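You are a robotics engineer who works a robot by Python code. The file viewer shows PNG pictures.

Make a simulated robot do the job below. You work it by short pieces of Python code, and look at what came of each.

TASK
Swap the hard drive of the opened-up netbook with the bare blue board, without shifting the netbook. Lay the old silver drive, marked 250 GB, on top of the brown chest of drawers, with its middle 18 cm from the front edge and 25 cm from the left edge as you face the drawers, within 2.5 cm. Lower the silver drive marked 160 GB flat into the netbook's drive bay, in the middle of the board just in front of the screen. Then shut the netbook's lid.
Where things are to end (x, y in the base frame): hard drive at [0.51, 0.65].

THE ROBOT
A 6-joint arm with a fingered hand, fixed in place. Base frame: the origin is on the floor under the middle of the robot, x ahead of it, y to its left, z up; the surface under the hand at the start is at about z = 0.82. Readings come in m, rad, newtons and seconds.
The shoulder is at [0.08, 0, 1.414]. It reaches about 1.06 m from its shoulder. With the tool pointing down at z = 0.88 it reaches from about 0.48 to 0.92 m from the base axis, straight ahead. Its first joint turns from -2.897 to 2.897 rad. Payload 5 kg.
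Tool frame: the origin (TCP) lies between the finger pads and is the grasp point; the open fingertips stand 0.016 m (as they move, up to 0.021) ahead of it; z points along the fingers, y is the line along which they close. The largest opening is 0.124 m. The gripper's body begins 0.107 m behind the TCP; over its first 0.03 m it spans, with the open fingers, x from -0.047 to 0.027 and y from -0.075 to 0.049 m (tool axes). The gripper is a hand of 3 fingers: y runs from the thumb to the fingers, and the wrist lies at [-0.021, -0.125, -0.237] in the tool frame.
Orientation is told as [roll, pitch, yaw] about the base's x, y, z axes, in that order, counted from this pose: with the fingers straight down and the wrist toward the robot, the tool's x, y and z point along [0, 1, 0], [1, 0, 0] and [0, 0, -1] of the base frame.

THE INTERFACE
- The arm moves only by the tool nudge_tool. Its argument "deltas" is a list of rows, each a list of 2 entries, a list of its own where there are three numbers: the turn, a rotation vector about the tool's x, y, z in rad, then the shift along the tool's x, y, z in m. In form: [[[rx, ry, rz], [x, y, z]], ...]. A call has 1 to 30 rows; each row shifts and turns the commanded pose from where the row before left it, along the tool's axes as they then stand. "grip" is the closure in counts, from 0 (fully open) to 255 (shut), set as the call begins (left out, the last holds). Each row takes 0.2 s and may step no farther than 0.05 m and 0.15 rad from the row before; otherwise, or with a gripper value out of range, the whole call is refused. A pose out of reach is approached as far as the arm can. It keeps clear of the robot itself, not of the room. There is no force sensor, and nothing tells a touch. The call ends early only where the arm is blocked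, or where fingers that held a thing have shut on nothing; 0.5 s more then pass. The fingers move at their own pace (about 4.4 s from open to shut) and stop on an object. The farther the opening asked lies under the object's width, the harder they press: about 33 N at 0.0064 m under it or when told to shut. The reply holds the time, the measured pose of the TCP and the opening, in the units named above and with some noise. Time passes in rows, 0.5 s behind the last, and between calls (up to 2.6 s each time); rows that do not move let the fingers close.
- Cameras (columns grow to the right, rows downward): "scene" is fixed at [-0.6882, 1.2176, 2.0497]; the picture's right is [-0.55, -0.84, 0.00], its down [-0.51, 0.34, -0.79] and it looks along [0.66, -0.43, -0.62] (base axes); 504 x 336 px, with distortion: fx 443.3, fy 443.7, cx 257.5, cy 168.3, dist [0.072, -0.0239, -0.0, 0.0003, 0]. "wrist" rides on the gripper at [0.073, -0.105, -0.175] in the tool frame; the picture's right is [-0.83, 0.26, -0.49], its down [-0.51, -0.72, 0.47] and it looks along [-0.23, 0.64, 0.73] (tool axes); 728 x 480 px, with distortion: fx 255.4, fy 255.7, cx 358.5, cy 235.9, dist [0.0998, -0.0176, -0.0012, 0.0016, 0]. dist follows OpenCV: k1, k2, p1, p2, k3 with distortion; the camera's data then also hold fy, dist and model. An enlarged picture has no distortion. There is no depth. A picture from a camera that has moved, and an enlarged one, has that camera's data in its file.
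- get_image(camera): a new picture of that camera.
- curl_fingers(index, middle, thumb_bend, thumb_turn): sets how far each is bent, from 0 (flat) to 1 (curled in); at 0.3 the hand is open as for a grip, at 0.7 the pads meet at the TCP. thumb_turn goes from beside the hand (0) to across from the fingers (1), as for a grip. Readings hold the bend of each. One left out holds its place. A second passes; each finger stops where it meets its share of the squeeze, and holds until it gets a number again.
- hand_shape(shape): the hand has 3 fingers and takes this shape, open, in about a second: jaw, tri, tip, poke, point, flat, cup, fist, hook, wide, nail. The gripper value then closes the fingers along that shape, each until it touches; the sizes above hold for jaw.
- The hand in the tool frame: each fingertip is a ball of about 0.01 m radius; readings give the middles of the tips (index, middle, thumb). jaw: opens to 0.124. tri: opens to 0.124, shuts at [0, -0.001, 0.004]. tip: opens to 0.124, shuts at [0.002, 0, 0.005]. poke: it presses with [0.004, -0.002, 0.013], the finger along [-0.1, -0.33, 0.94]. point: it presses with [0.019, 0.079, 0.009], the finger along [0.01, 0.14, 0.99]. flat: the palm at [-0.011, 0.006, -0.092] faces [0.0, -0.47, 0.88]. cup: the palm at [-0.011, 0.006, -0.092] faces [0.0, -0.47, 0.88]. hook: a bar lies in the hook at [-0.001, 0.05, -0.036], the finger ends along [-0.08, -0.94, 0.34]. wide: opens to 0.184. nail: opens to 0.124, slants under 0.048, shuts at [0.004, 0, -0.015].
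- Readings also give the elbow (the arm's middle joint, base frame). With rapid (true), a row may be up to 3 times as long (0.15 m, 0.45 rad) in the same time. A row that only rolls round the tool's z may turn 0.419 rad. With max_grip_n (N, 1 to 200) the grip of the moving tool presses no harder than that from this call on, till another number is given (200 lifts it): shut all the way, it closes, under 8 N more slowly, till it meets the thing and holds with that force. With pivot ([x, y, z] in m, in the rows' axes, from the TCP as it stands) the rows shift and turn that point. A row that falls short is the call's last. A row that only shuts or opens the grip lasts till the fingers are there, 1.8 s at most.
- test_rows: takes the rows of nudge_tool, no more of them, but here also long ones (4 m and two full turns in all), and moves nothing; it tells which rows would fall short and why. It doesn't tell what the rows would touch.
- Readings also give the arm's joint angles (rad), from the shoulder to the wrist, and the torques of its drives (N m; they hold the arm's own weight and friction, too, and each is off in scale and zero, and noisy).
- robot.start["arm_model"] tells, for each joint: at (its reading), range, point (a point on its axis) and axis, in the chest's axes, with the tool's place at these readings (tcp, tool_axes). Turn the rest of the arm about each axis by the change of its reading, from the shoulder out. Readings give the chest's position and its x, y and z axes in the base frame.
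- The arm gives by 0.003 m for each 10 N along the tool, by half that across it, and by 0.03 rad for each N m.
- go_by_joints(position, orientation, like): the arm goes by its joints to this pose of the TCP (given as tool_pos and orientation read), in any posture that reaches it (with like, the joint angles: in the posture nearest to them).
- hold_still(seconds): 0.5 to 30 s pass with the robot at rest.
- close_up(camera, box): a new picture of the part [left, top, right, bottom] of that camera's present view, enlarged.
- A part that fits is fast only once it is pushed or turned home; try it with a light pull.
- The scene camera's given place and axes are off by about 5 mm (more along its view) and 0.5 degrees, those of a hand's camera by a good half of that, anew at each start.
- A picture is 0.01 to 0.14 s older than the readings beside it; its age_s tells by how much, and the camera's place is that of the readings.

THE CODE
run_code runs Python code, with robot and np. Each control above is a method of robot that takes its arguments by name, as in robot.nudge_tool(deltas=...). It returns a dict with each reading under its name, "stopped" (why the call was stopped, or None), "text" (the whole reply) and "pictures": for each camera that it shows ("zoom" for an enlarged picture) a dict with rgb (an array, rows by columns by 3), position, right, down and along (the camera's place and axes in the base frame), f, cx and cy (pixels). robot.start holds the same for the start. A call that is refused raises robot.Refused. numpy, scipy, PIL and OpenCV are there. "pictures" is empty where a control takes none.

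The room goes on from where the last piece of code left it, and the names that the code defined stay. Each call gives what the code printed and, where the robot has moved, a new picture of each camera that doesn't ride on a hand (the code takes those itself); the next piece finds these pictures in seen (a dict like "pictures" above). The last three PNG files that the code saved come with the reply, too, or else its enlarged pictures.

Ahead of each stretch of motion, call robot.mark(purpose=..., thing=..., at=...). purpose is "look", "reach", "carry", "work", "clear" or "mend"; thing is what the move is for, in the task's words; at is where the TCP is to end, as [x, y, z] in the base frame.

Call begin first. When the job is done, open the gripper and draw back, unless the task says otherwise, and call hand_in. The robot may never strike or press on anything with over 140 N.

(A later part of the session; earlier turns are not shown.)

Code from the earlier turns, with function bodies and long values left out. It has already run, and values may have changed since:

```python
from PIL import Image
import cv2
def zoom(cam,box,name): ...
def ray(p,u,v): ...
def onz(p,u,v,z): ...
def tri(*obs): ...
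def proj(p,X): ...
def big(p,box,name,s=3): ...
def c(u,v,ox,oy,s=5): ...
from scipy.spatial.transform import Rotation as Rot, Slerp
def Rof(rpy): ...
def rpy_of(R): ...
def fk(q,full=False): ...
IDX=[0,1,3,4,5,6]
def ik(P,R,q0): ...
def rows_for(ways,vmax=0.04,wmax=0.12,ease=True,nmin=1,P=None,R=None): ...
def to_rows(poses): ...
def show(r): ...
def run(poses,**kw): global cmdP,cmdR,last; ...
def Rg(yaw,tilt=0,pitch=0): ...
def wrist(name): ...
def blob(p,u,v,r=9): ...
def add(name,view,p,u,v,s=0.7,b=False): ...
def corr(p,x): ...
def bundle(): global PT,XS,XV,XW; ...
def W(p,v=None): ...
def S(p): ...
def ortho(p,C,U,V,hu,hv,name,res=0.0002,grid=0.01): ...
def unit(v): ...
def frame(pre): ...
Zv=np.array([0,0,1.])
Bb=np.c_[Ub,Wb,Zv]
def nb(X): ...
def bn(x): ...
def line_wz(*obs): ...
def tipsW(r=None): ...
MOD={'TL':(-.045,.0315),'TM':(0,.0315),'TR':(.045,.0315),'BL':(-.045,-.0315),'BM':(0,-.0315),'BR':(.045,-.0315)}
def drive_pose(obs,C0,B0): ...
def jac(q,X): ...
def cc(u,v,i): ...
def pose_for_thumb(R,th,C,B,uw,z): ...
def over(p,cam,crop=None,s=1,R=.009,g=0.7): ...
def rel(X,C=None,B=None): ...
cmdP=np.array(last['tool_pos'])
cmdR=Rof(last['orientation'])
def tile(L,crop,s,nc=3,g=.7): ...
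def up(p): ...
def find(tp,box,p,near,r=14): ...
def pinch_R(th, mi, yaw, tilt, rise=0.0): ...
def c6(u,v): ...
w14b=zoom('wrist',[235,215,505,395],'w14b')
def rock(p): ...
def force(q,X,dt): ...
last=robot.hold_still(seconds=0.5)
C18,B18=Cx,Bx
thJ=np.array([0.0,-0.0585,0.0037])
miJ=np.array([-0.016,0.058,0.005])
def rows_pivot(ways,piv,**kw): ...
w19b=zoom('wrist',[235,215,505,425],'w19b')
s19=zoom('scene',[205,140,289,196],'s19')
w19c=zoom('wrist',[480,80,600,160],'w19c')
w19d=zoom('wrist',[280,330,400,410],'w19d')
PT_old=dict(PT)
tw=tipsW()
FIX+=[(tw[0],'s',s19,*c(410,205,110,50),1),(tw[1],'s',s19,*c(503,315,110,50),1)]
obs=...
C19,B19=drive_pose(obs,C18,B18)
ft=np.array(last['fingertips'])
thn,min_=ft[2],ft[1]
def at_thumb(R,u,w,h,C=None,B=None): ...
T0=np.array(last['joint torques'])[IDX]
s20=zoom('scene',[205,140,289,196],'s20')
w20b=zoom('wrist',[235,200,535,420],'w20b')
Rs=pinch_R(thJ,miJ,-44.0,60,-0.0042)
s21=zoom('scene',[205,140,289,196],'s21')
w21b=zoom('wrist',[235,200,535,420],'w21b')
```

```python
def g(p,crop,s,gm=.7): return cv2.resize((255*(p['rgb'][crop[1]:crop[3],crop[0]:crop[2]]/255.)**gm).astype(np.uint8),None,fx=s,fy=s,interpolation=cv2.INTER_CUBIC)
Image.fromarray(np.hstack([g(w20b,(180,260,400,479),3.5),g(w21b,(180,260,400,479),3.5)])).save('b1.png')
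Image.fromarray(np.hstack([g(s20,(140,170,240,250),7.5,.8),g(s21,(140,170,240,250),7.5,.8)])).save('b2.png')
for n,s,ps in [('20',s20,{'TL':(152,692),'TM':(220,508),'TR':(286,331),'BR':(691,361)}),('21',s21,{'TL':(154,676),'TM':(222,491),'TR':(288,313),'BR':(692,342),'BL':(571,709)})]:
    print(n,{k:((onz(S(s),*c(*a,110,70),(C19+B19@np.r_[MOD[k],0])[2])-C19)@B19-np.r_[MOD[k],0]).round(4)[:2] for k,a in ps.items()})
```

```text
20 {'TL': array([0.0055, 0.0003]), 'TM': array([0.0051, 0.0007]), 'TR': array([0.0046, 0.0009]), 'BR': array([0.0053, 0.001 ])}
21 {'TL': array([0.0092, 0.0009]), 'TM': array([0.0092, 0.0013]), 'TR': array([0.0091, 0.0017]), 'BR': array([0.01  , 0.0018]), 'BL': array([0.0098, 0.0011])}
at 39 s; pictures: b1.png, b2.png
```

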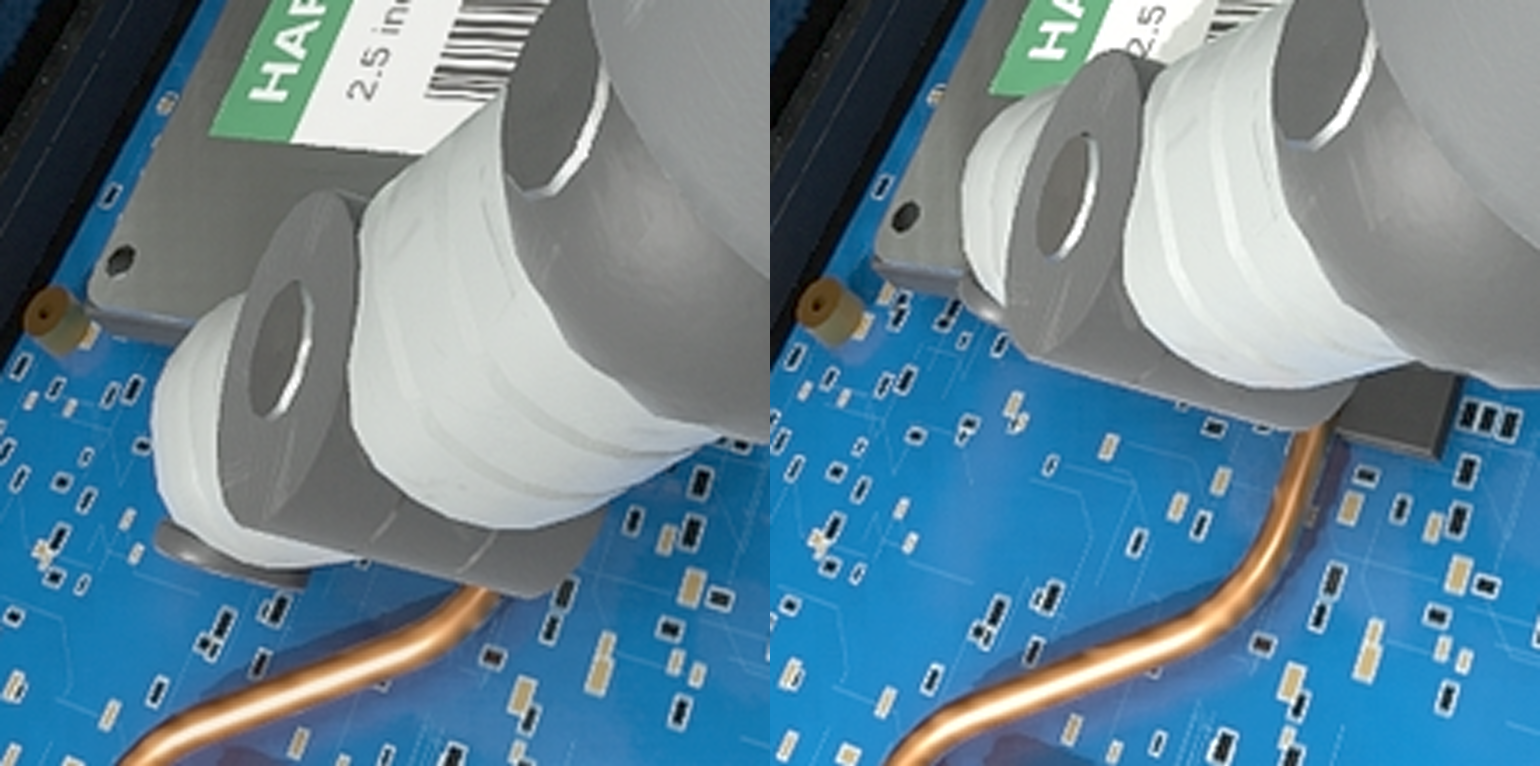

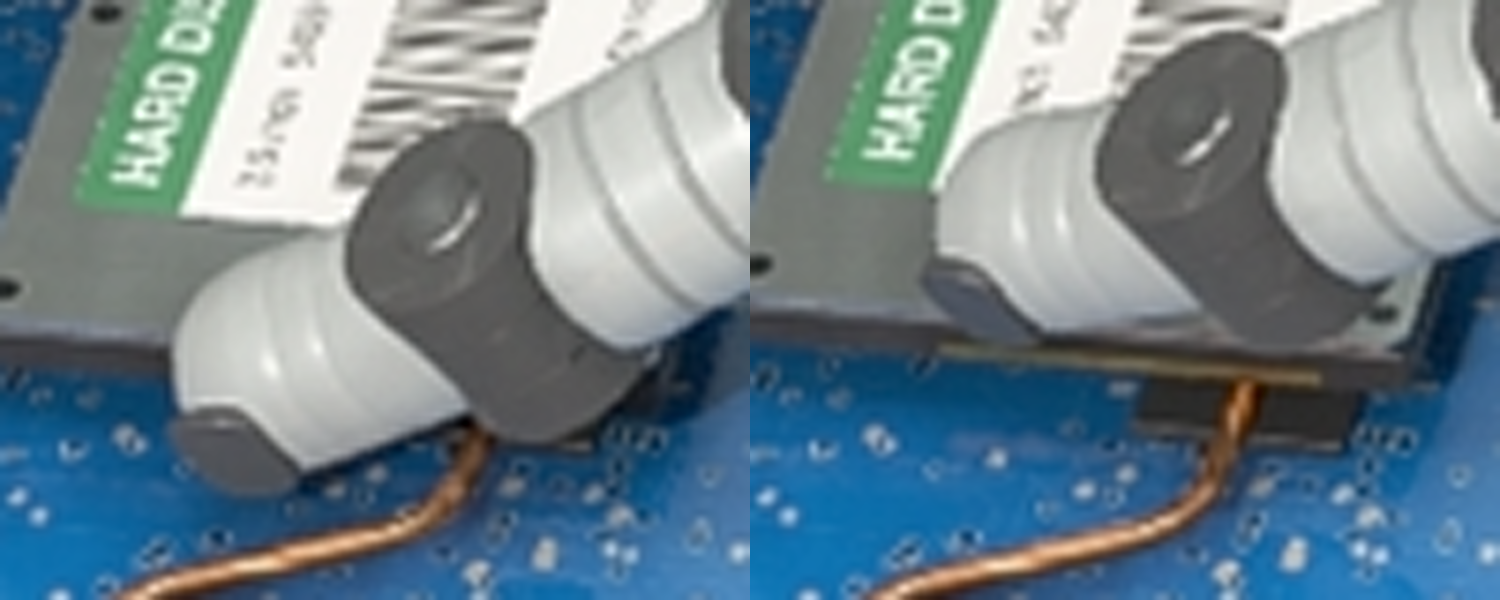

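```python
def t2(pw,a,ps,b,xv=None):
    X,e=tri((corr(pw,XW+(0 if xv is None else xv)),*c(*a,180,260,3.5)),(S(ps),*c(*b,140,170,7.5)));return ((X-C19)@B19).round(4),round(e[0],4)
print('k1',t2(w20b,(47,310),s20,((60/5+110-140)*7.5,(740/5+70-170)*7.5)),(PT['k1']-C19)@B19)
print('TL20',t2(w20b,(121,260),s20,(4,288)),'TL21',t2(w21b,(135,216),s21,(7,264)))
print('cap20',t2(w20b,(281,350),s20,(437,207)),'cap21',t2(w21b,(298,196),s21,(440,120)))
print('nail20',t2(w20b,(232,558),s20,(237,452)),'nail lower corner',t2(w20b,(305,585),s20,(298,484)),'upper',t2(w20b,(157,537),s20,(172,432)))
print('tool axes in drive frame',B19.T@Rof(last['orientation']))
q=last['joint angles'];dt=np.array(last['joint torques'])[IDX]-np.array([1.3,19.3,17.3,-1.63,0.45,-0.21])
for n,X in [('thumb',[-.04,0,0]),('middle',[.067,0,-.01]),('hinge',[-.04,-.028,0]),('body',[-.06,-.11,0])]: print(n,force(q,C19+B19@X,dt))
```

```text
k1 (array([-0.0431,  0.0456, -0.0075]), 0.0002) [-0.0434  0.0452 -0.0062]
TL20 (array([-0.0396,  0.0315, -0.0002]), 0.0003) TL21 (array([-0.0354,  0.0323, -0.0006]), 0.0003)
cap20 (array([-0.0562, -0.0178,  0.0277]), 0.0006) cap21 (array([-0.0455, -0.0158,  0.0298]), 0.0005)
nail20 (array([-0.0628,  0.0025,  0.0008]), 0.0004) nail lower corner (array([-0.0626, -0.0032, -0.0026]), 0.0002) upper (array([-0.0635,  0.0087,  0.0033]), 0.0002)
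tool axes in drive frame [[-0.1009  0.9948 -0.0133]
 [ 0.4526  0.0578  0.8899]
 [ 0.886   0.0838 -0.456 ]]
thumb (array([ 0.707 , -3.156 ,  4.9356]), array([ 0.12,  0.29,  0.5 ,  0.14, -0.02, -0.04]))
middle (array([ 0.7504, -0.1454,  2.671 ]), array([ 0.22,  0.18,  1.31,  0.31, -0.07,  0.25]))
hinge (array([ 0.6736, -3.1622,  5.5008]), array([ 0.16,  0.04,  0.32,  0.18, -0.03,  0.01]))
body (array([ 0.7636, -1.1634,  5.9338]), array([ 0.29, -0.9 ,  0.22,  0.13, -0.12,  0.14]))
at 39 s; pictures: none, as the robot has not moved
```

```python
C21=C19+B19@[0.0095,0.0013,0];B21=B19.copy()
robot.mark(purpose='mend',thing='old silver drive marked 250 GB',at=[0.672,0.436,0.85])
thn=np.array([0.0004,-0.0640,0.004])
def at_thumb(R,u,w,h): return (C21+B21@[u,w,h]-R@thn,R)
Rs=pinch_R(thJ,miJ,-53.0,60,0.001)
run(rows_for([(cmdP+Zv*0.009,cmdR)],vmax=0.005,nmin=3),grip=33)
run(rows_for([at_thumb(Rs,-.0635,.024,.010),at_thumb(Rs,-.0635,.024,.006)],vmax=0.012))
print((tipsW()-C21)@B21);T0=np.array(last['joint torques'])[IDX]
run(rows_for([at_thumb(Rs,-.0635,.024,-.0015)],vmax=0.0025,ease=False))
print((tipsW()-C21)@B21);dt=np.array(last['joint torques'])[IDX]-T0;print(dt,[force(last['joint angles'],X,dt) for X in tipsW()[1:]])
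s22=zoom('scene',[205,140,289,196],'s22');w22b=zoom('wrist',[235,200,535,420],'w22b')
Image.fromarray(over(s22,S,(100,70,320,280),5)).save('b3.png')
Image.fromarray(g(w22b,(180,260,400,479),3.5)).save('b1.png')
Image.fromarray(g(s22,(110,160,240,250),7.5,.8)).save('b2.png')
```

```text
{'stopped': None, 'time_s': 40.3, 'tool_pos': [0.6602, 0.4242, 0.8603], 'orientation': [1.043, -0.091, -0.708], 'opening': 0.111, 'bend': [0.35, 0.32, 0.35, 0.98], 'fingertips': [[0.0088, 0.0638, 0.0052], [-0.0157, 0.0684, 0.0052], [-0.0002, -0.0657, 0.0047]], 'joint angles': [-0.799, 0.197, 0.0, 1.306, -1.108, -0.723, 2.417], 'joint torques': [0.79, 19.05, -2.44, 16.98, -1.7, 0.87, -0.11]}
err [ 0.0014 -0.0014 -0.0009] [-0.0034 -0.0011  0.001 ]
{'stopped': None, 'time_s': 41.4, 'tool_pos': [0.6724, 0.4371, 0.8591], 'orientation': [1.042, -0.135, -0.863], 'opening': 0.1088, 'bend': [0.35, 0.35, 0.35, 0.98], 'fingertips': [[0.0088, 0.0638, 0.0052], [-0.0159, 0.0637, 0.0049], [-0.0002, -0.0657, 0.0047]], 'joint angles': [-0.867, 0.314, 0.0, 1.126, -1.262, -0.909, 2.611], 'joint torques': [1.18, 20.57, -2.08, 17.36, -1.88, 0.26, -0.21]}
err [0.0012 0.0004 0.0011] [-0.0024 -0.0017  0.0029]
[[ 0.0629  0.0171  0.0299]
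 [ 0.0643  0.0052  0.0083]
 [-0.0644  0.0254  0.0059]]
{'stopped': None, 'time_s': 42.3, 'tool_pos': [0.6706, 0.4362, 0.852], 'orientation': [1.042, -0.131, -0.863], 'opening': 0.1088, 'bend': [0.35, 0.35, 0.35, 0.97], 'fingertips': [[0.0088, 0.0638, 0.0052], [-0.0159, 0.0637, 0.0049], [0.0002, -0.0648, 0.0034]], 'joint angles': [-0.869, 0.316, 0.0, 1.1, -1.276, -0.902, 2.639], 'joint torques': [1.19, 20.02, -2.64, 15.41, -1.64, 0.25, -0.44]}
err [-0.0003 -0.0002  0.0014] [0.0007 0.0009 0.0029]
[[ 0.0622  0.0156  0.0224]
 [ 0.0636  0.0037  0.0008]
 [-0.0645  0.0228 -0.    ]]
[ 0.01 -0.55 -1.95  0.24 -0.01 -0.23] [(array([-0.2704, -0.4044,  1.77  ]), array([ 0.12, -0.47,  1.08,  0.14,  0.02,  0.23])), (array([-0.4328, -2.7251,  3.6906]), array([ 0.21, -0.61,  0.39,  0.06,  0.05, -0.  ]))]
s22 (332, 504, 3) {'position': array([-0.6882,  1.2176,  2.0497]), 'right': array([-0.5494, -0.8355,  0.    ]), 'down': array([-0.5141,  0.338 , -0.7883]), 'along': array([ 0.6587, -0.4331, -0.6152]), 'f': np.float64(2630.5), 'cx': np.float64(314.1), 'cy': np.float64(167.4), 'age_s': np.float64(0.092)}
w22b (479, 728, 3) {'position': array([0.5024, 0.456 , 0.9883]), 'right': array([-0.4325, -0.7929, -0.4292]), 'down': array([-0.2935,  0.574 , -0.7645]), 'along': array([ 0.8525, -0.2046, -0.4809]), 'f': np.float64(576.7), 'cx': np.float64(309.8), 'cy': np.float64(80.6), 'age_s': np.float64(0.076)}
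at 42 s; pictures: scene, b3.png, b1.png, b2.png
```

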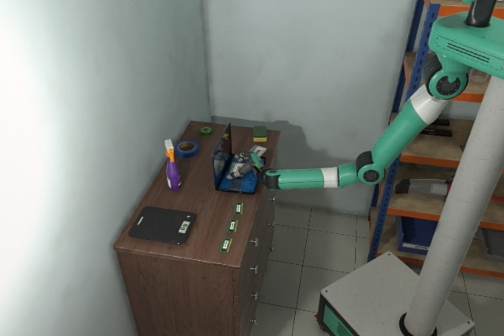

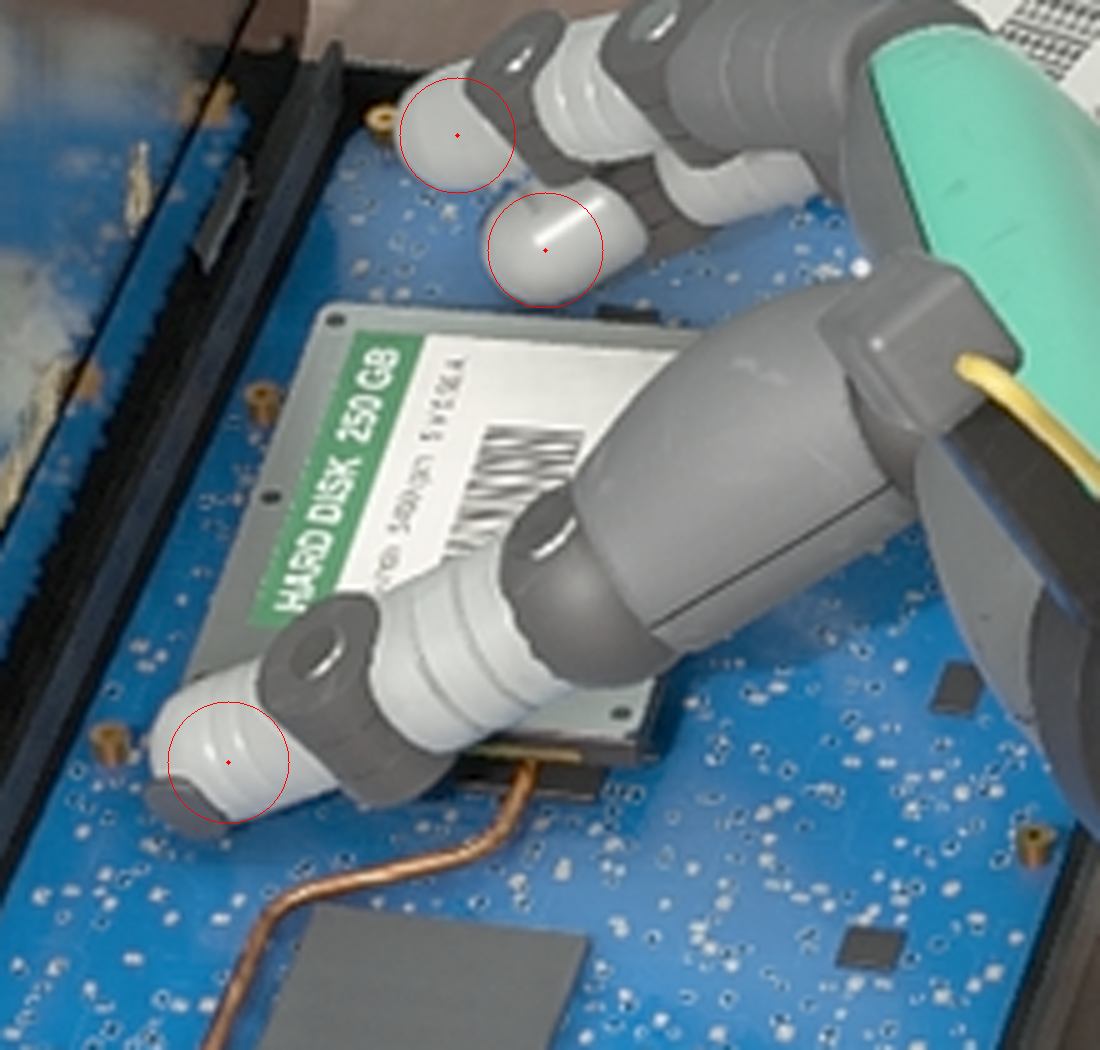

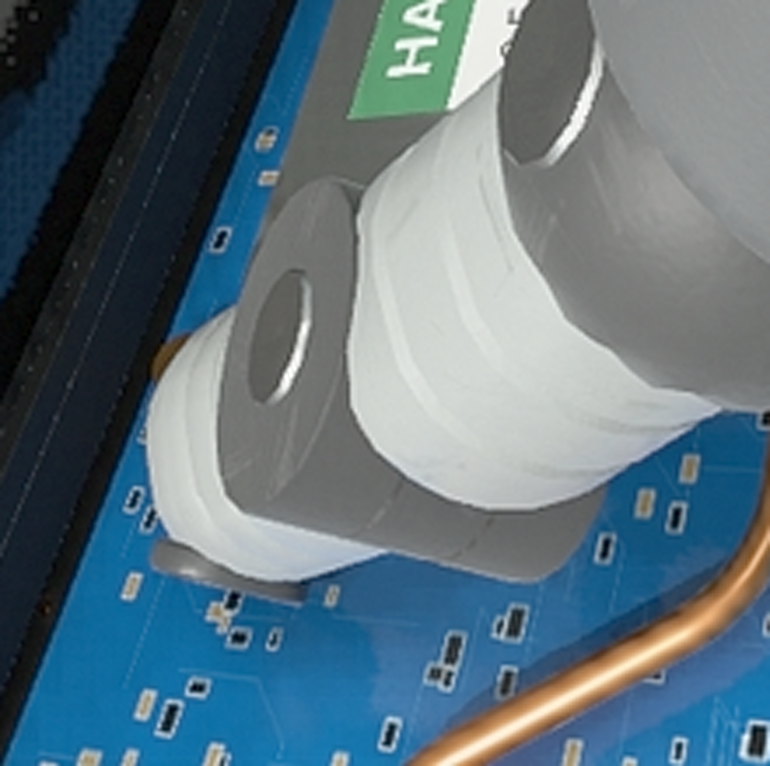

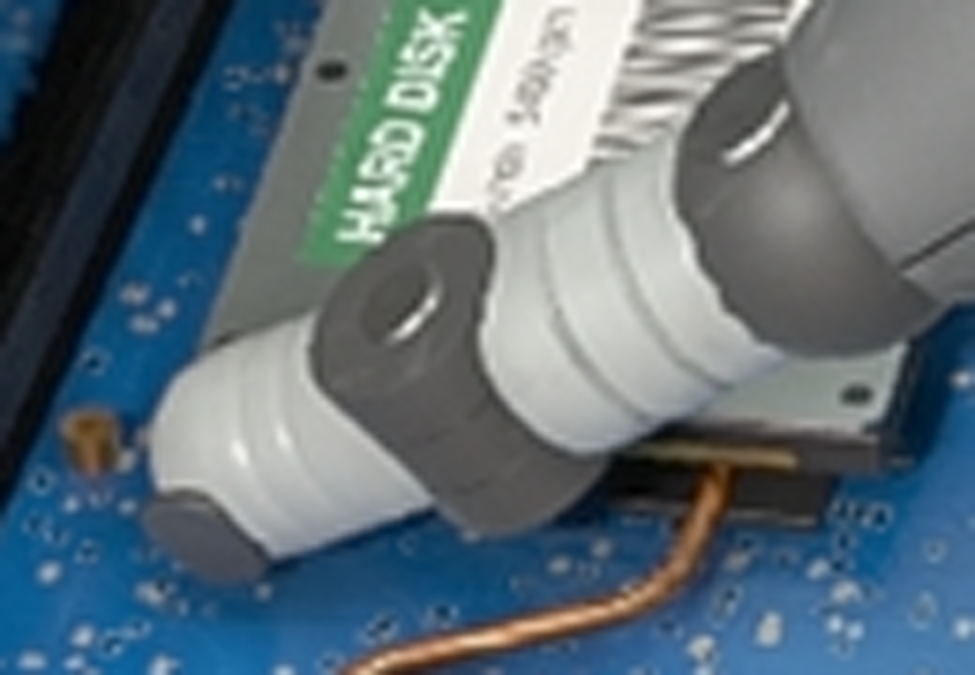

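```python
def t3(pw,a,ps,b):
    X,e=tri((W(pw),*c(*a,180,260,3.5)),(S(ps),*c(*b,110,160,7.5)));return ((X-C21)@B21).round(4),round(e[0],4)
print('cap',t3(w22b,(279,337),s22,(402,300)),'nail',t3(w22b,(228,575),s22,(204,535)),'lower',t3(w22b,(303,600),s22,(266,570)))
X,e=tri((W(w22b),*c(770,455,180,260,3.5)),(S(s22),*c(712,505,110,160,7.5)));print((X-C21)@B21)
Image.fromarray(w22b['rgb']).save('b1.png')
for n in ['k1','k2','k6']: print(n,proj(W(w22b),PT[n])[0])
for k in ['TM','TR']: print(k,proj(W(w22b),C21+B21@np.r_[MOD[k],0]))
print({k:((onz(S(s22),*c(*a,100,70),(C21+B21@np.r_[MOD[k],0])[2])-C21)@B21-np.r_[MOD[k],0]).round(4)[:2] for k,a in {'TM':(271,497),'TR':(336,319),'BL':(621,713)}.items()})
```

```text
cap (array([-0.0673,  0.0064,  0.0241]), 0.0006) nail (array([-0.0723,  0.0271, -0.0033]), 0.0006) lower (array([-0.0728,  0.0212, -0.0064]), 0.0004)
[-0.0637 -0.0217 -0.0007]
k1 [226.6684 362.79  ]
k2 [299.1725 173.6743]
k6 [736.4202 375.0102]
TM [[291.0172 218.8155]]
TR [[317.7565 138.1877]]
{'TM': array([-0.0017, -0.0002]), 'TR': array([-0.0019,  0.0003]), 'BL': array([-0.0006, -0.0004])}
at 42 s; pictures: b1.png
```

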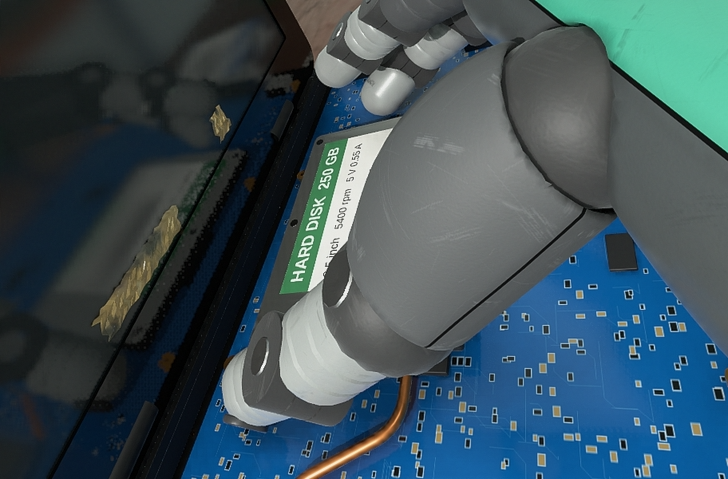

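```python
Rs=pinch_R(thJ,miJ,-53.0,60,-0.0012)
run([at_thumb(Rs,-.0645,.0235,-.0013)]*2)
print((tipsW()-C21)@B21)
run([(cmdP,cmdR)],grip=75,max_grip_n=10)
print((tipsW()-C21)@B21);dt=np.array(last['joint torques'])[IDX]-T0;print(dt,force(last['joint angles'],C21,dt))
s23=zoom('scene',[205,140,289,196],'s23');w23b=zoom('wrist',[235,200,535,420],'w23b')
Image.fromarray(over(s23,S,(100,70,320,280),5)).save('b3.png')
```

```text
{'stopped': None, 'time_s': 43.1, 'tool_pos': [0.6704, 0.4379, 0.8494], 'orientation': [1.045, -0.109, -0.862], 'opening': 0.1074, 'bend': [0.35, 0.35, 0.36, 0.98], 'fingertips': [[0.0088, 0.0638, 0.0052], [-0.0159, 0.0637, 0.0049], [-0.0008, -0.0651, 0.0028]], 'joint angles': [-0.867, 0.312, 0.0, 1.108, -1.257, -0.895, 2.641], 'joint torques': [0.79, 21.05, -2.15, 15.34, -1.81, -0.02, -0.3]}
err [ 0.0004  0.0013 -0.0002] [0.0044 0.0017 0.0042]
[[ 0.0611  0.0169  0.0185]
 [ 0.0621  0.0051 -0.0032]
 [-0.0664  0.023  -0.0018]]
{'stopped': None, 'time_s': 44.4, 'tool_pos': [0.6704, 0.4378, 0.8491], 'orientation': [1.045, -0.111, -0.862], 'opening': 0.0929, 'bend': [0.45, 0.38, 0.4, 0.98], 'fingertips': [[0.0082, 0.0482, 0.0056], [-0.0159, 0.0602, 0.004], [0.0012, -0.0552, 0.0043]], 'joint angles': [-0.867, 0.312, 0.0, 1.107, -1.26, -0.895, 2.641], 'joint torques': [1.45, 21.43, -2.36, 16.68, -1.98, 0.1, -0.16]}
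err [ 0.0004  0.0012 -0.0005] [0.0029 0.0004 0.0042]
[[ 0.0458  0.0184  0.016 ]
 [ 0.0586  0.0046 -0.0033]
 [-0.0564  0.0242 -0.0001]]
[ 0.27  0.86 -0.68 -0.1  -0.16  0.05] (array([-0.6535, -0.0678, -0.0347]), array([ 0.19, -0.83,  0.7 ,  0.05,  0.04, -0.05]))
s23 (332, 504, 3) {'position': array([-0.6882,  1.2176,  2.0497]), 'right': array([-0.5494, -0.8355,  0.    ]), 'down': array([-0.5141,  0.338 , -0.7883]), 'along': array([ 0.6587, -0.4331, -0.6152]), 'f': np.float64(2630.5), 'cx': np.float64(314.1), 'cy': np.float64(167.4), 'age_s': np.float64(0.096)}
w23b (479, 728, 3) {'position': array([0.5029, 0.4547, 0.9881]), 'right': array([-0.4349, -0.7858, -0.4398]), 'down': array([-0.3015,  0.5873, -0.7512]), 'along': array([ 0.8486, -0.1941, -0.4923]), 'f': np.float64(576.7), 'cx': np.float64(309.8), 'cy': np.float64(80.6), 'age_s': np.float64(0.08)}
at 44 s; pictures: scene, s23.png, w23b.png, b3.png
```

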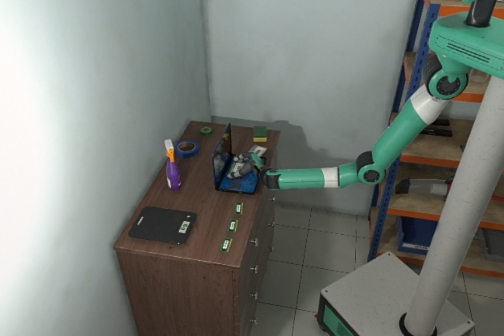

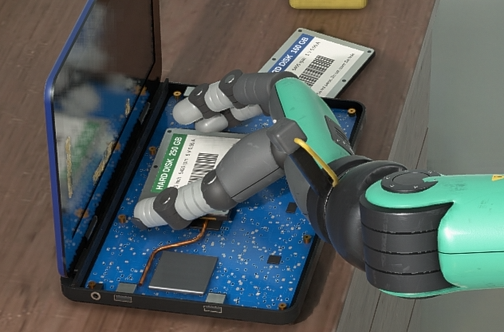

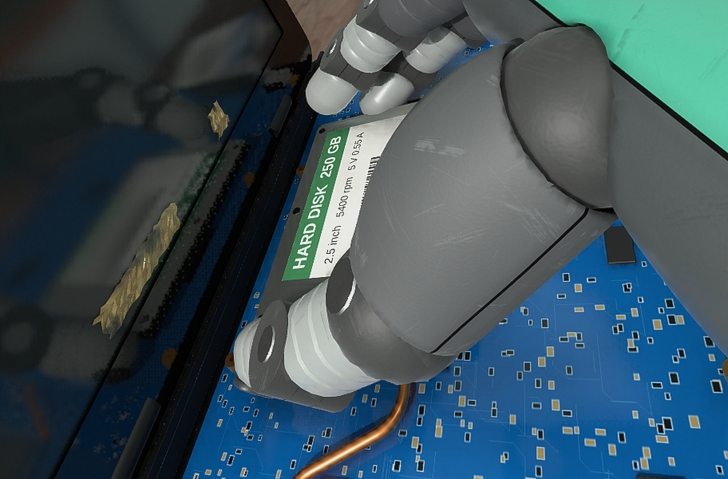

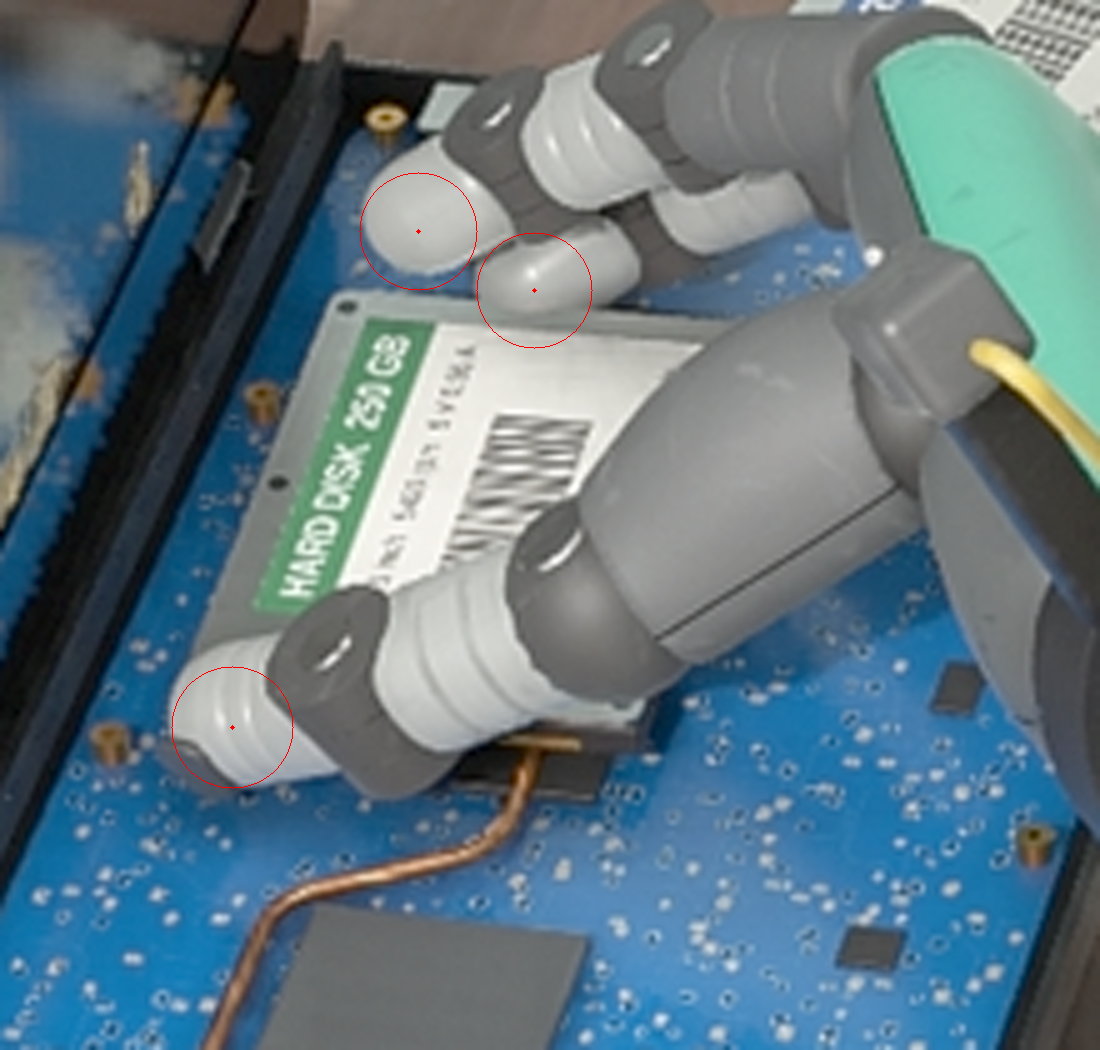

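```python
robot.mark(purpose='carry',thing='old silver drive marked 250 GB',at=[0.51,0.65,0.837])
run(rows_for([(cmdP+Zv*0.012,cmdR)],vmax=0.004));print((tipsW()-C21)@B21)
s24=zoom('scene',[205,140,289,196],'s24');w24b=zoom('wrist',[235,200,535,420],'w24b')
Image.fromarray(over(s24,S,(100,60,320,270),5)).save('b3.png')
```

```text
time_s: 45.8
tool_pos: [0.6704, 0.4362, 0.8616]
orientation: [1.045, -0.111, -0.862]
opening: 0.0887
shape: jaw
bend: [0.42, 0.42, 0.42, 0.99]
fingertips: [[0.008, 0.0536, 0.005], [-0.0162, 0.0527, 0.0053], [0.0001, -0.0525, 0.0037]]
joint angles: [-0.867, 0.304, 0.0, 1.152, -1.232, -0.908, 2.599]
joint torques: [0.85, 21.44, -2.47, 15.9, -2.1, 0.22, -0.04]
elbow: [0.1824, 0.1213, 1.0272]
joints allow a turn about the tool's z of: [1.222, -1.222]
chest position: [0.001, -0.0004, 1.4143]
chest axes: [[1.0, 0.0004, 0.0], [-0.0004, 1.0, 0.0], [0.0, 0.0, 1.0]]
stopped in row 6: the held thing left the tool; the commanded pose is now the measured one
{'stopped': 'stopped in row 6: the held thing left the tool; the commanded pose is now the measured one', 'time_s': 45.8, 'tool_pos': [0.6704, 0.4362, 0.8616], 'orientation': [1.045, -0.111, -0.862], 'opening': 0.0887, 'bend': [0.42, 0.42, 0.42, 0.99], 'fingertips': [[0.008, 0.0536, 0.005], [-0.0162, 0.0527, 0.0053], [0.0001, -0.0525, 0.0037]], 'joint angles': [-0.867, 0.304, 0.0, 1.152, -1.232, -0.908, 2.599], 'joint torques': [0.85, 21.44, -2.47, 15.9, -2.1, 0.22, -0.04]}
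err [ 0.0004 -0.0004  0.    ] [0.0029 0.0004 0.0042]
[[ 0.0523  0.0155  0.0291]
 [ 0.0525  0.0046  0.0075]
 [-0.0526  0.0211  0.0119]]
s24 (332, 504, 3) {'position': array([-0.6882,  1.2176,  2.0497]), 'right': array([-0.5494, -0.8355,  0.    ]), 'down': array([-0.5141,  0.338 , -0.7883]), 'along': array([ 0.6587, -0.4331, -0.6152]), 'f': np.float64(2630.5), 'cx': np.float64(314.1), 'cy': np.float64(167.4), 'age_s': np.float64(0.089)}
w24b (479, 728, 3) {'position': array([0.5025, 0.4538, 0.9992]), 'right': array([-0.4353, -0.7863, -0.4385]), 'down': array([-0.3014,  0.5862, -0.752 ]), 'along': array([ 0.8484, -0.1951, -0.4921]), 'f': np.float64(576.7), 'cx': np.float64(309.8), 'cy': np.float64(80.6), 'age_s': np.float64(0.073)}
at 46 s; pictures: scene, s24.png, w24b.png, b3.png
```

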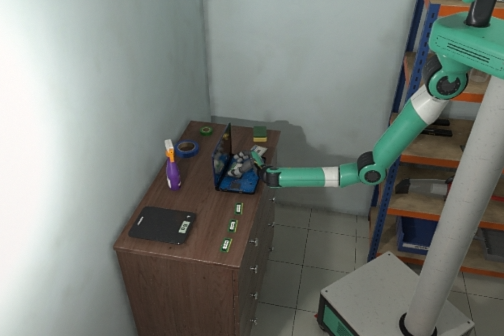

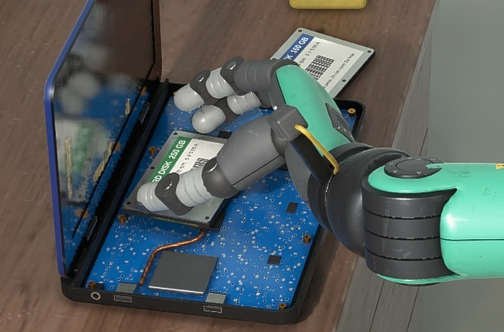

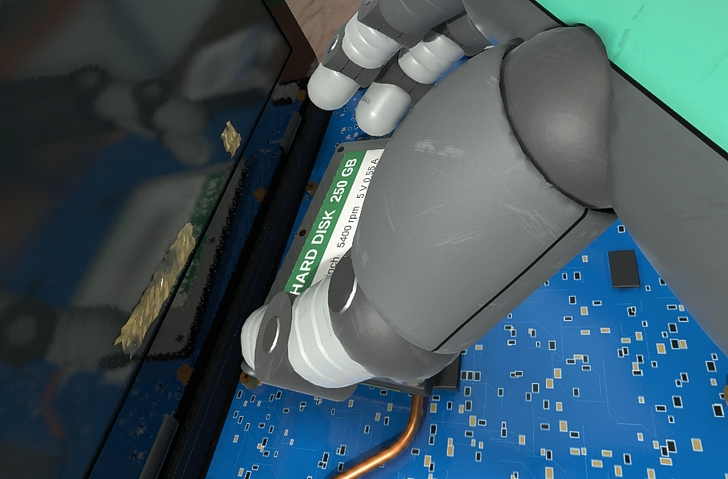

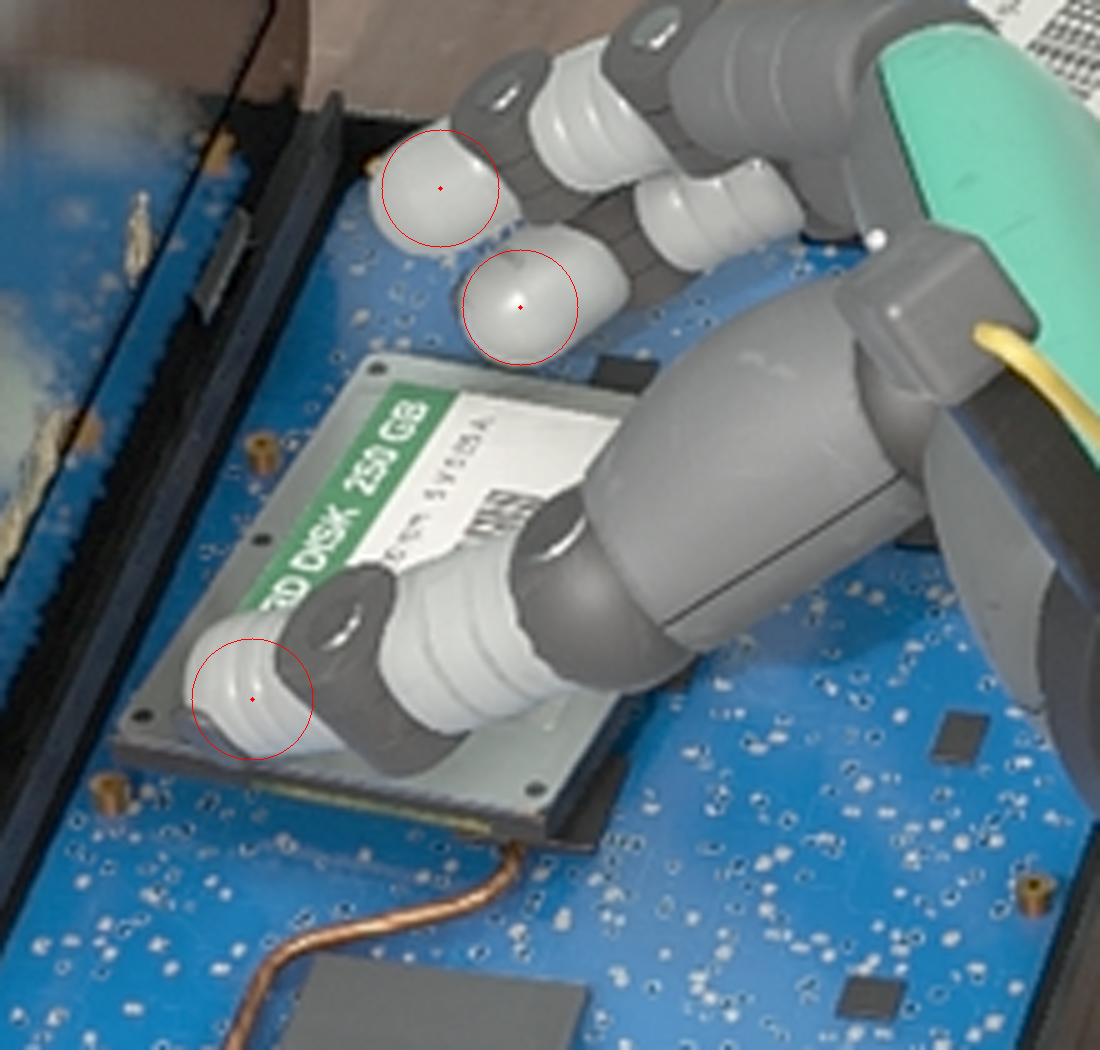

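```python
cmdP=np.array(last['tool_pos']);cmdR=Rof(last['orientation'])
obs=[(S(s24),k,c(*a,100,60)) for k,a in {'TL':(142,715),'TM':(262,540),'TR':(377,369),'BL':(535,789)}.items()]+[(W(w24b),k,a) for k,a in {'TM':(302,232),'TR':(341,150)}.items()]
C24,B24=drive_pose(obs,C21,B21);print((C24-C21)@B21,(C24-C19)@B19);print((tipsW()-C24)@B24)
for n,s,ps,o in [('22',s22,{'TM':(271,497),'TR':(336,319),'BL':(621,713)},70),('23',s23,{'TM':(278,483),'TR':(346,306)},70),('24',s24,{'TL':(142,715),'TM':(262,540),'TR':(377,369),'BL':(535,789)},60)]:
    print(n,{k:((onz(S(s),*c(*a,100,o),(C21+B21@np.r_[MOD[k],0])[2])-C21)@B21-np.r_[MOD[k],0]).round(4)[:2] for k,a in ps.items()})
acc=np.mean([robot.close_up(camera='scene',box=[205,140,289,196])['pictures']['zoom']['rgb'] for i in range(2)],0);s24m=dict(s24,rgb=acc.astype(np.uint8))
ortho(S(s24m),C24-B24[:,0]*.05,-B24[:,1],B24[:,2],.05,.02,'o1',res=0.0001,grid=.005)
w24d=zoom('wrist',[300,320,440,412],'w24d');Image.fromarray(g(w24d,(0,0,728,479),1.5,.6)).save('w24d.png')
```

```text
drive [0.6615 0.4296 0.8413] yaw -53.947941359438715 slopes deg [-0.2334 -4.2092] res 1.565969673739886
[-0.0031  0.0027 -0.002 ] [ 0.0064  0.004  -0.002 ]
[[ 0.0518  0.0213  0.0325]
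 [ 0.0542  0.0111  0.0107]
 [-0.0522  0.0093  0.0133]]
22 {'TM': array([-0.0017, -0.0002]), 'TR': array([-0.0019,  0.0003]), 'BL': array([-0.0006, -0.0004])}
23 {'TM': array([ 0.0018, -0.0004]), 'TR': array([ 0.0016, -0.0004])}
24 {'TL': array([0.0005, 0.0091]), 'TM': array([-0.0003,  0.0016]), 'TR': array([-0.0007, -0.0058]), 'BL': array([-0.0089,  0.0106])}
w24d (479, 728, 3) {'position': array([0.5025, 0.4538, 0.9992]), 'right': array([-0.4353, -0.7863, -0.4385]), 'down': array([-0.3014,  0.5862, -0.752 ]), 'along': array([ 0.8484, -0.1951, -0.4921]), 'f': np.float64(1351.3), 'cx': np.float64(305.5), 'cy': np.float64(-426.8), 'age_s': np.float64(0.073)}
at 46 s; pictures: o1.png, w24d.png
```

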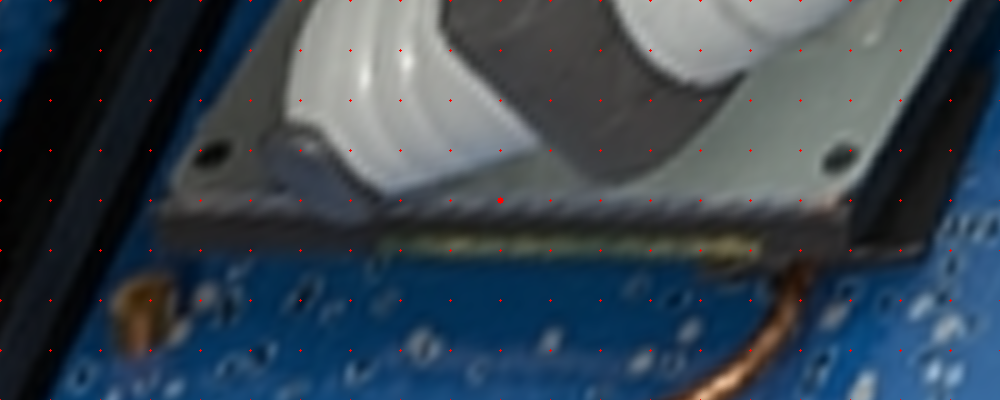

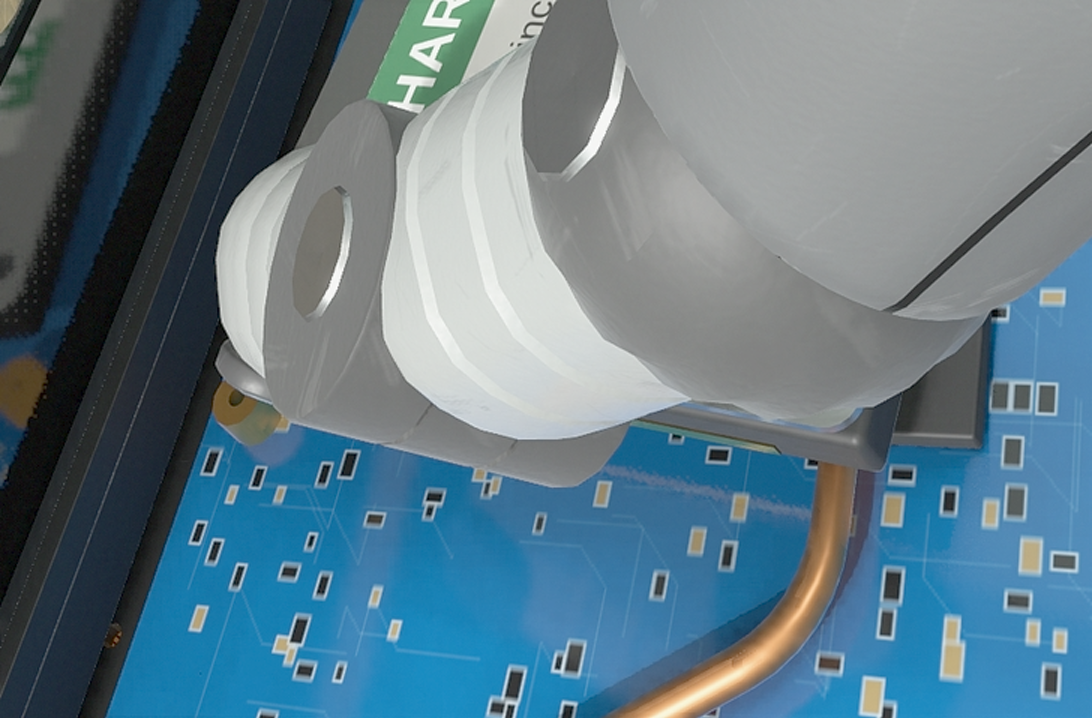

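```python
B24=Rot.from_rotvec(B19[:,2]*np.radians(-9.7)).as_matrix()@B19;C24=C21+B21@[-0.0052,0.0022,0]
def at_thumb(R,u,w,h): return (C24+B24@[u,w,h]-R@thn,R)
robot.mark(purpose='mend',thing='old silver drive marked 250 GB',at=[0.666,0.434,0.85])
Rs=pinch_R(thJ,miJ,-54.2,60,-0.0008)
run(rows_for([at_thumb(Rs,-.065,.008,.011)],nmin=3),grip=33)
print((tipsW()-C24)@B24)
run(rows_for([at_thumb(Rs,-.065,.008,-.002)],vmax=0.005))
print((tipsW()-C24)@B24);dt=np.array(last['joint torques'])[IDX]-T0;print(dt,force(last['joint angles'],C24,dt))
s25=zoom('scene',[205,140,289,196],'s25');w25b=zoom('wrist',[235,200,535,420],'w25b')
run([(cmdP,cmdR)],grip=75,max_grip_n=20)
print((tipsW()-C24)@B24);dt=np.array(last['joint torques'])[IDX]-T0;print(dt,force(last['joint angles'],C24,dt))
s26=zoom('scene',[205,140,289,196],'s26');w26b=zoom('wrist',[235,200,535,420],'w26b')
Image.fromarray(np.hstack([g(s,(110,70,290,260),4,.9) for s in (s25,s26)])).save('b3.png')
Image.fromarray(np.hstack([g(s,(200,0,500,460),2.4,.8) for s in (w25b,w26b)])).save('b2.png')
```

```text
{'stopped': None, 'time_s': 46.6, 'tool_pos': [0.6665, 0.4373, 0.8627], 'orientation': [1.048, -0.121, -0.885], 'opening': 0.109, 'bend': [0.35, 0.35, 0.35, 0.98], 'fingertips': [[0.0087, 0.0639, 0.005], [-0.0161, 0.0641, 0.0051], [0.0001, -0.0648, 0.0042]], 'joint angles': [-0.883, 0.307, 0.0, 1.143, -1.25, -0.944, 2.62], 'joint torques': [0.81, 21.77, -2.31, 16.65, -2.17, 0.14, -0.14]}
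err [0.0014 0.0004 0.0005] [-0.0002 -0.0063  0.0026]
[[ 0.0615  0.0198  0.0324]
 [ 0.0647  0.0087  0.0105]
 [-0.0652  0.0092  0.0109]]
{'stopped': None, 'time_s': 48.1, 'tool_pos': [0.665, 0.4371, 0.8492], 'orientation': [1.044, -0.115, -0.884], 'opening': 0.1081, 'bend': [0.35, 0.35, 0.36, 0.97], 'fingertips': [[0.0087, 0.0639, 0.005], [-0.0161, 0.0641, 0.0051], [0.001, -0.0653, 0.0033]], 'joint angles': [-0.883, 0.312, 0.0, 1.105, -1.265, -0.932, 2.656], 'joint torques': [1.61, 18.67, -1.87, 13.67, -1.49, -0.24, -0.46]}
err [ 0.0003  0.0007 -0.    ] [0.0019 0.0005 0.0031]
[[ 0.0607  0.0192  0.0185]
 [ 0.0638  0.008  -0.0035]
 [-0.0668  0.008  -0.0012]]
[ 0.43 -1.9  -3.69  0.39 -0.5  -0.25] (array([-0.9521,  0.923 ,  3.9326]), array([ 0.34, -1.44,  1.39,  0.26,  0.04,  0.09]))
s25 (332, 504, 3) {'position': array([-0.6882,  1.2176,  2.0497]), 'right': array([-0.5494, -0.8355,  0.    ]), 'down': array([-0.5141,  0.338 , -0.7883]), 'along': array([ 0.6587, -0.4331, -0.6152]), 'f': np.float64(2630.5), 'cx': np.float64(314.1), 'cy': np.float64(167.4), 'age_s': np.float64(0.071)}
w25b (479, 728, 3) {'position': array([0.4976, 0.4579, 0.9887]), 'right': array([-0.4513, -0.7777, -0.4375]), 'down': array([-0.2889,  0.5912, -0.753 ]), 'along': array([ 0.8443, -0.2135, -0.4915]), 'f': np.float64(576.7), 'cx': np.float64(309.8), 'cy': np.float64(80.6), 'age_s': np.float64(0.088)}
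{'stopped': None, 'time_s': 49.4, 'tool_pos': [0.6646, 0.4366, 0.8494], 'orientation': [1.043, -0.121, -0.883], 'opening': 0.0853, 'bend': [0.48, 0.36, 0.42, 0.98], 'fingertips': [[0.008, 0.0428, 0.006], [-0.0152, 0.0622, 0.0049], [0.0018, -0.0517, 0.0041]], 'joint angles': [-0.885, 0.314, 0.0, 1.1, -1.272, -0.934, 2.658], 'joint torques': [1.59, 20.01, -2.06, 14.29, -1.45, 0.01, -0.25]}
err [-0.0001  0.0002  0.0002] [-0.0033 -0.0025  0.004 ]
[[ 0.0399  0.0182  0.0156]
 [ 0.062   0.0076 -0.0022]
 [-0.0531  0.0091  0.0005]]
[ 0.41 -0.56 -3.07  0.43 -0.25 -0.04] (array([-1.1436, -0.8385,  3.5333]), array([ 0.33, -1.51,  1.31,  0.09,  0.07, -0.08]))
s26 (332, 504, 3) {'position': array([-0.6882,  1.2176,  2.0497]), 'right': array([-0.5494, -0.8355,  0.    ]), 'down': array([-0.5141,  0.338 , -0.7883]), 'along': array([ 0.6587, -0.4331, -0.6152]), 'f': np.float64(2630.5), 'cx': np.float64(314.1), 'cy': np.float64(167.4), 'age_s': np.float64(0.073)}
w26b (479, 728, 3) {'position': array([0.4962, 0.4574, 0.9886]), 'right': array([-0.4509, -0.7794, -0.4351]), 'down': array([-0.2857,  0.5877, -0.7569]), 'along': array([ 0.8457, -0.2171, -0.4876]), 'f': np.float64(576.7), 'cx': np.float64(309.8), 'cy': np.float64(80.6), 'age_s': np.float64(0.09)}
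at 49 s; pictures: scene, w26b.png, b3.png, b2.png
```

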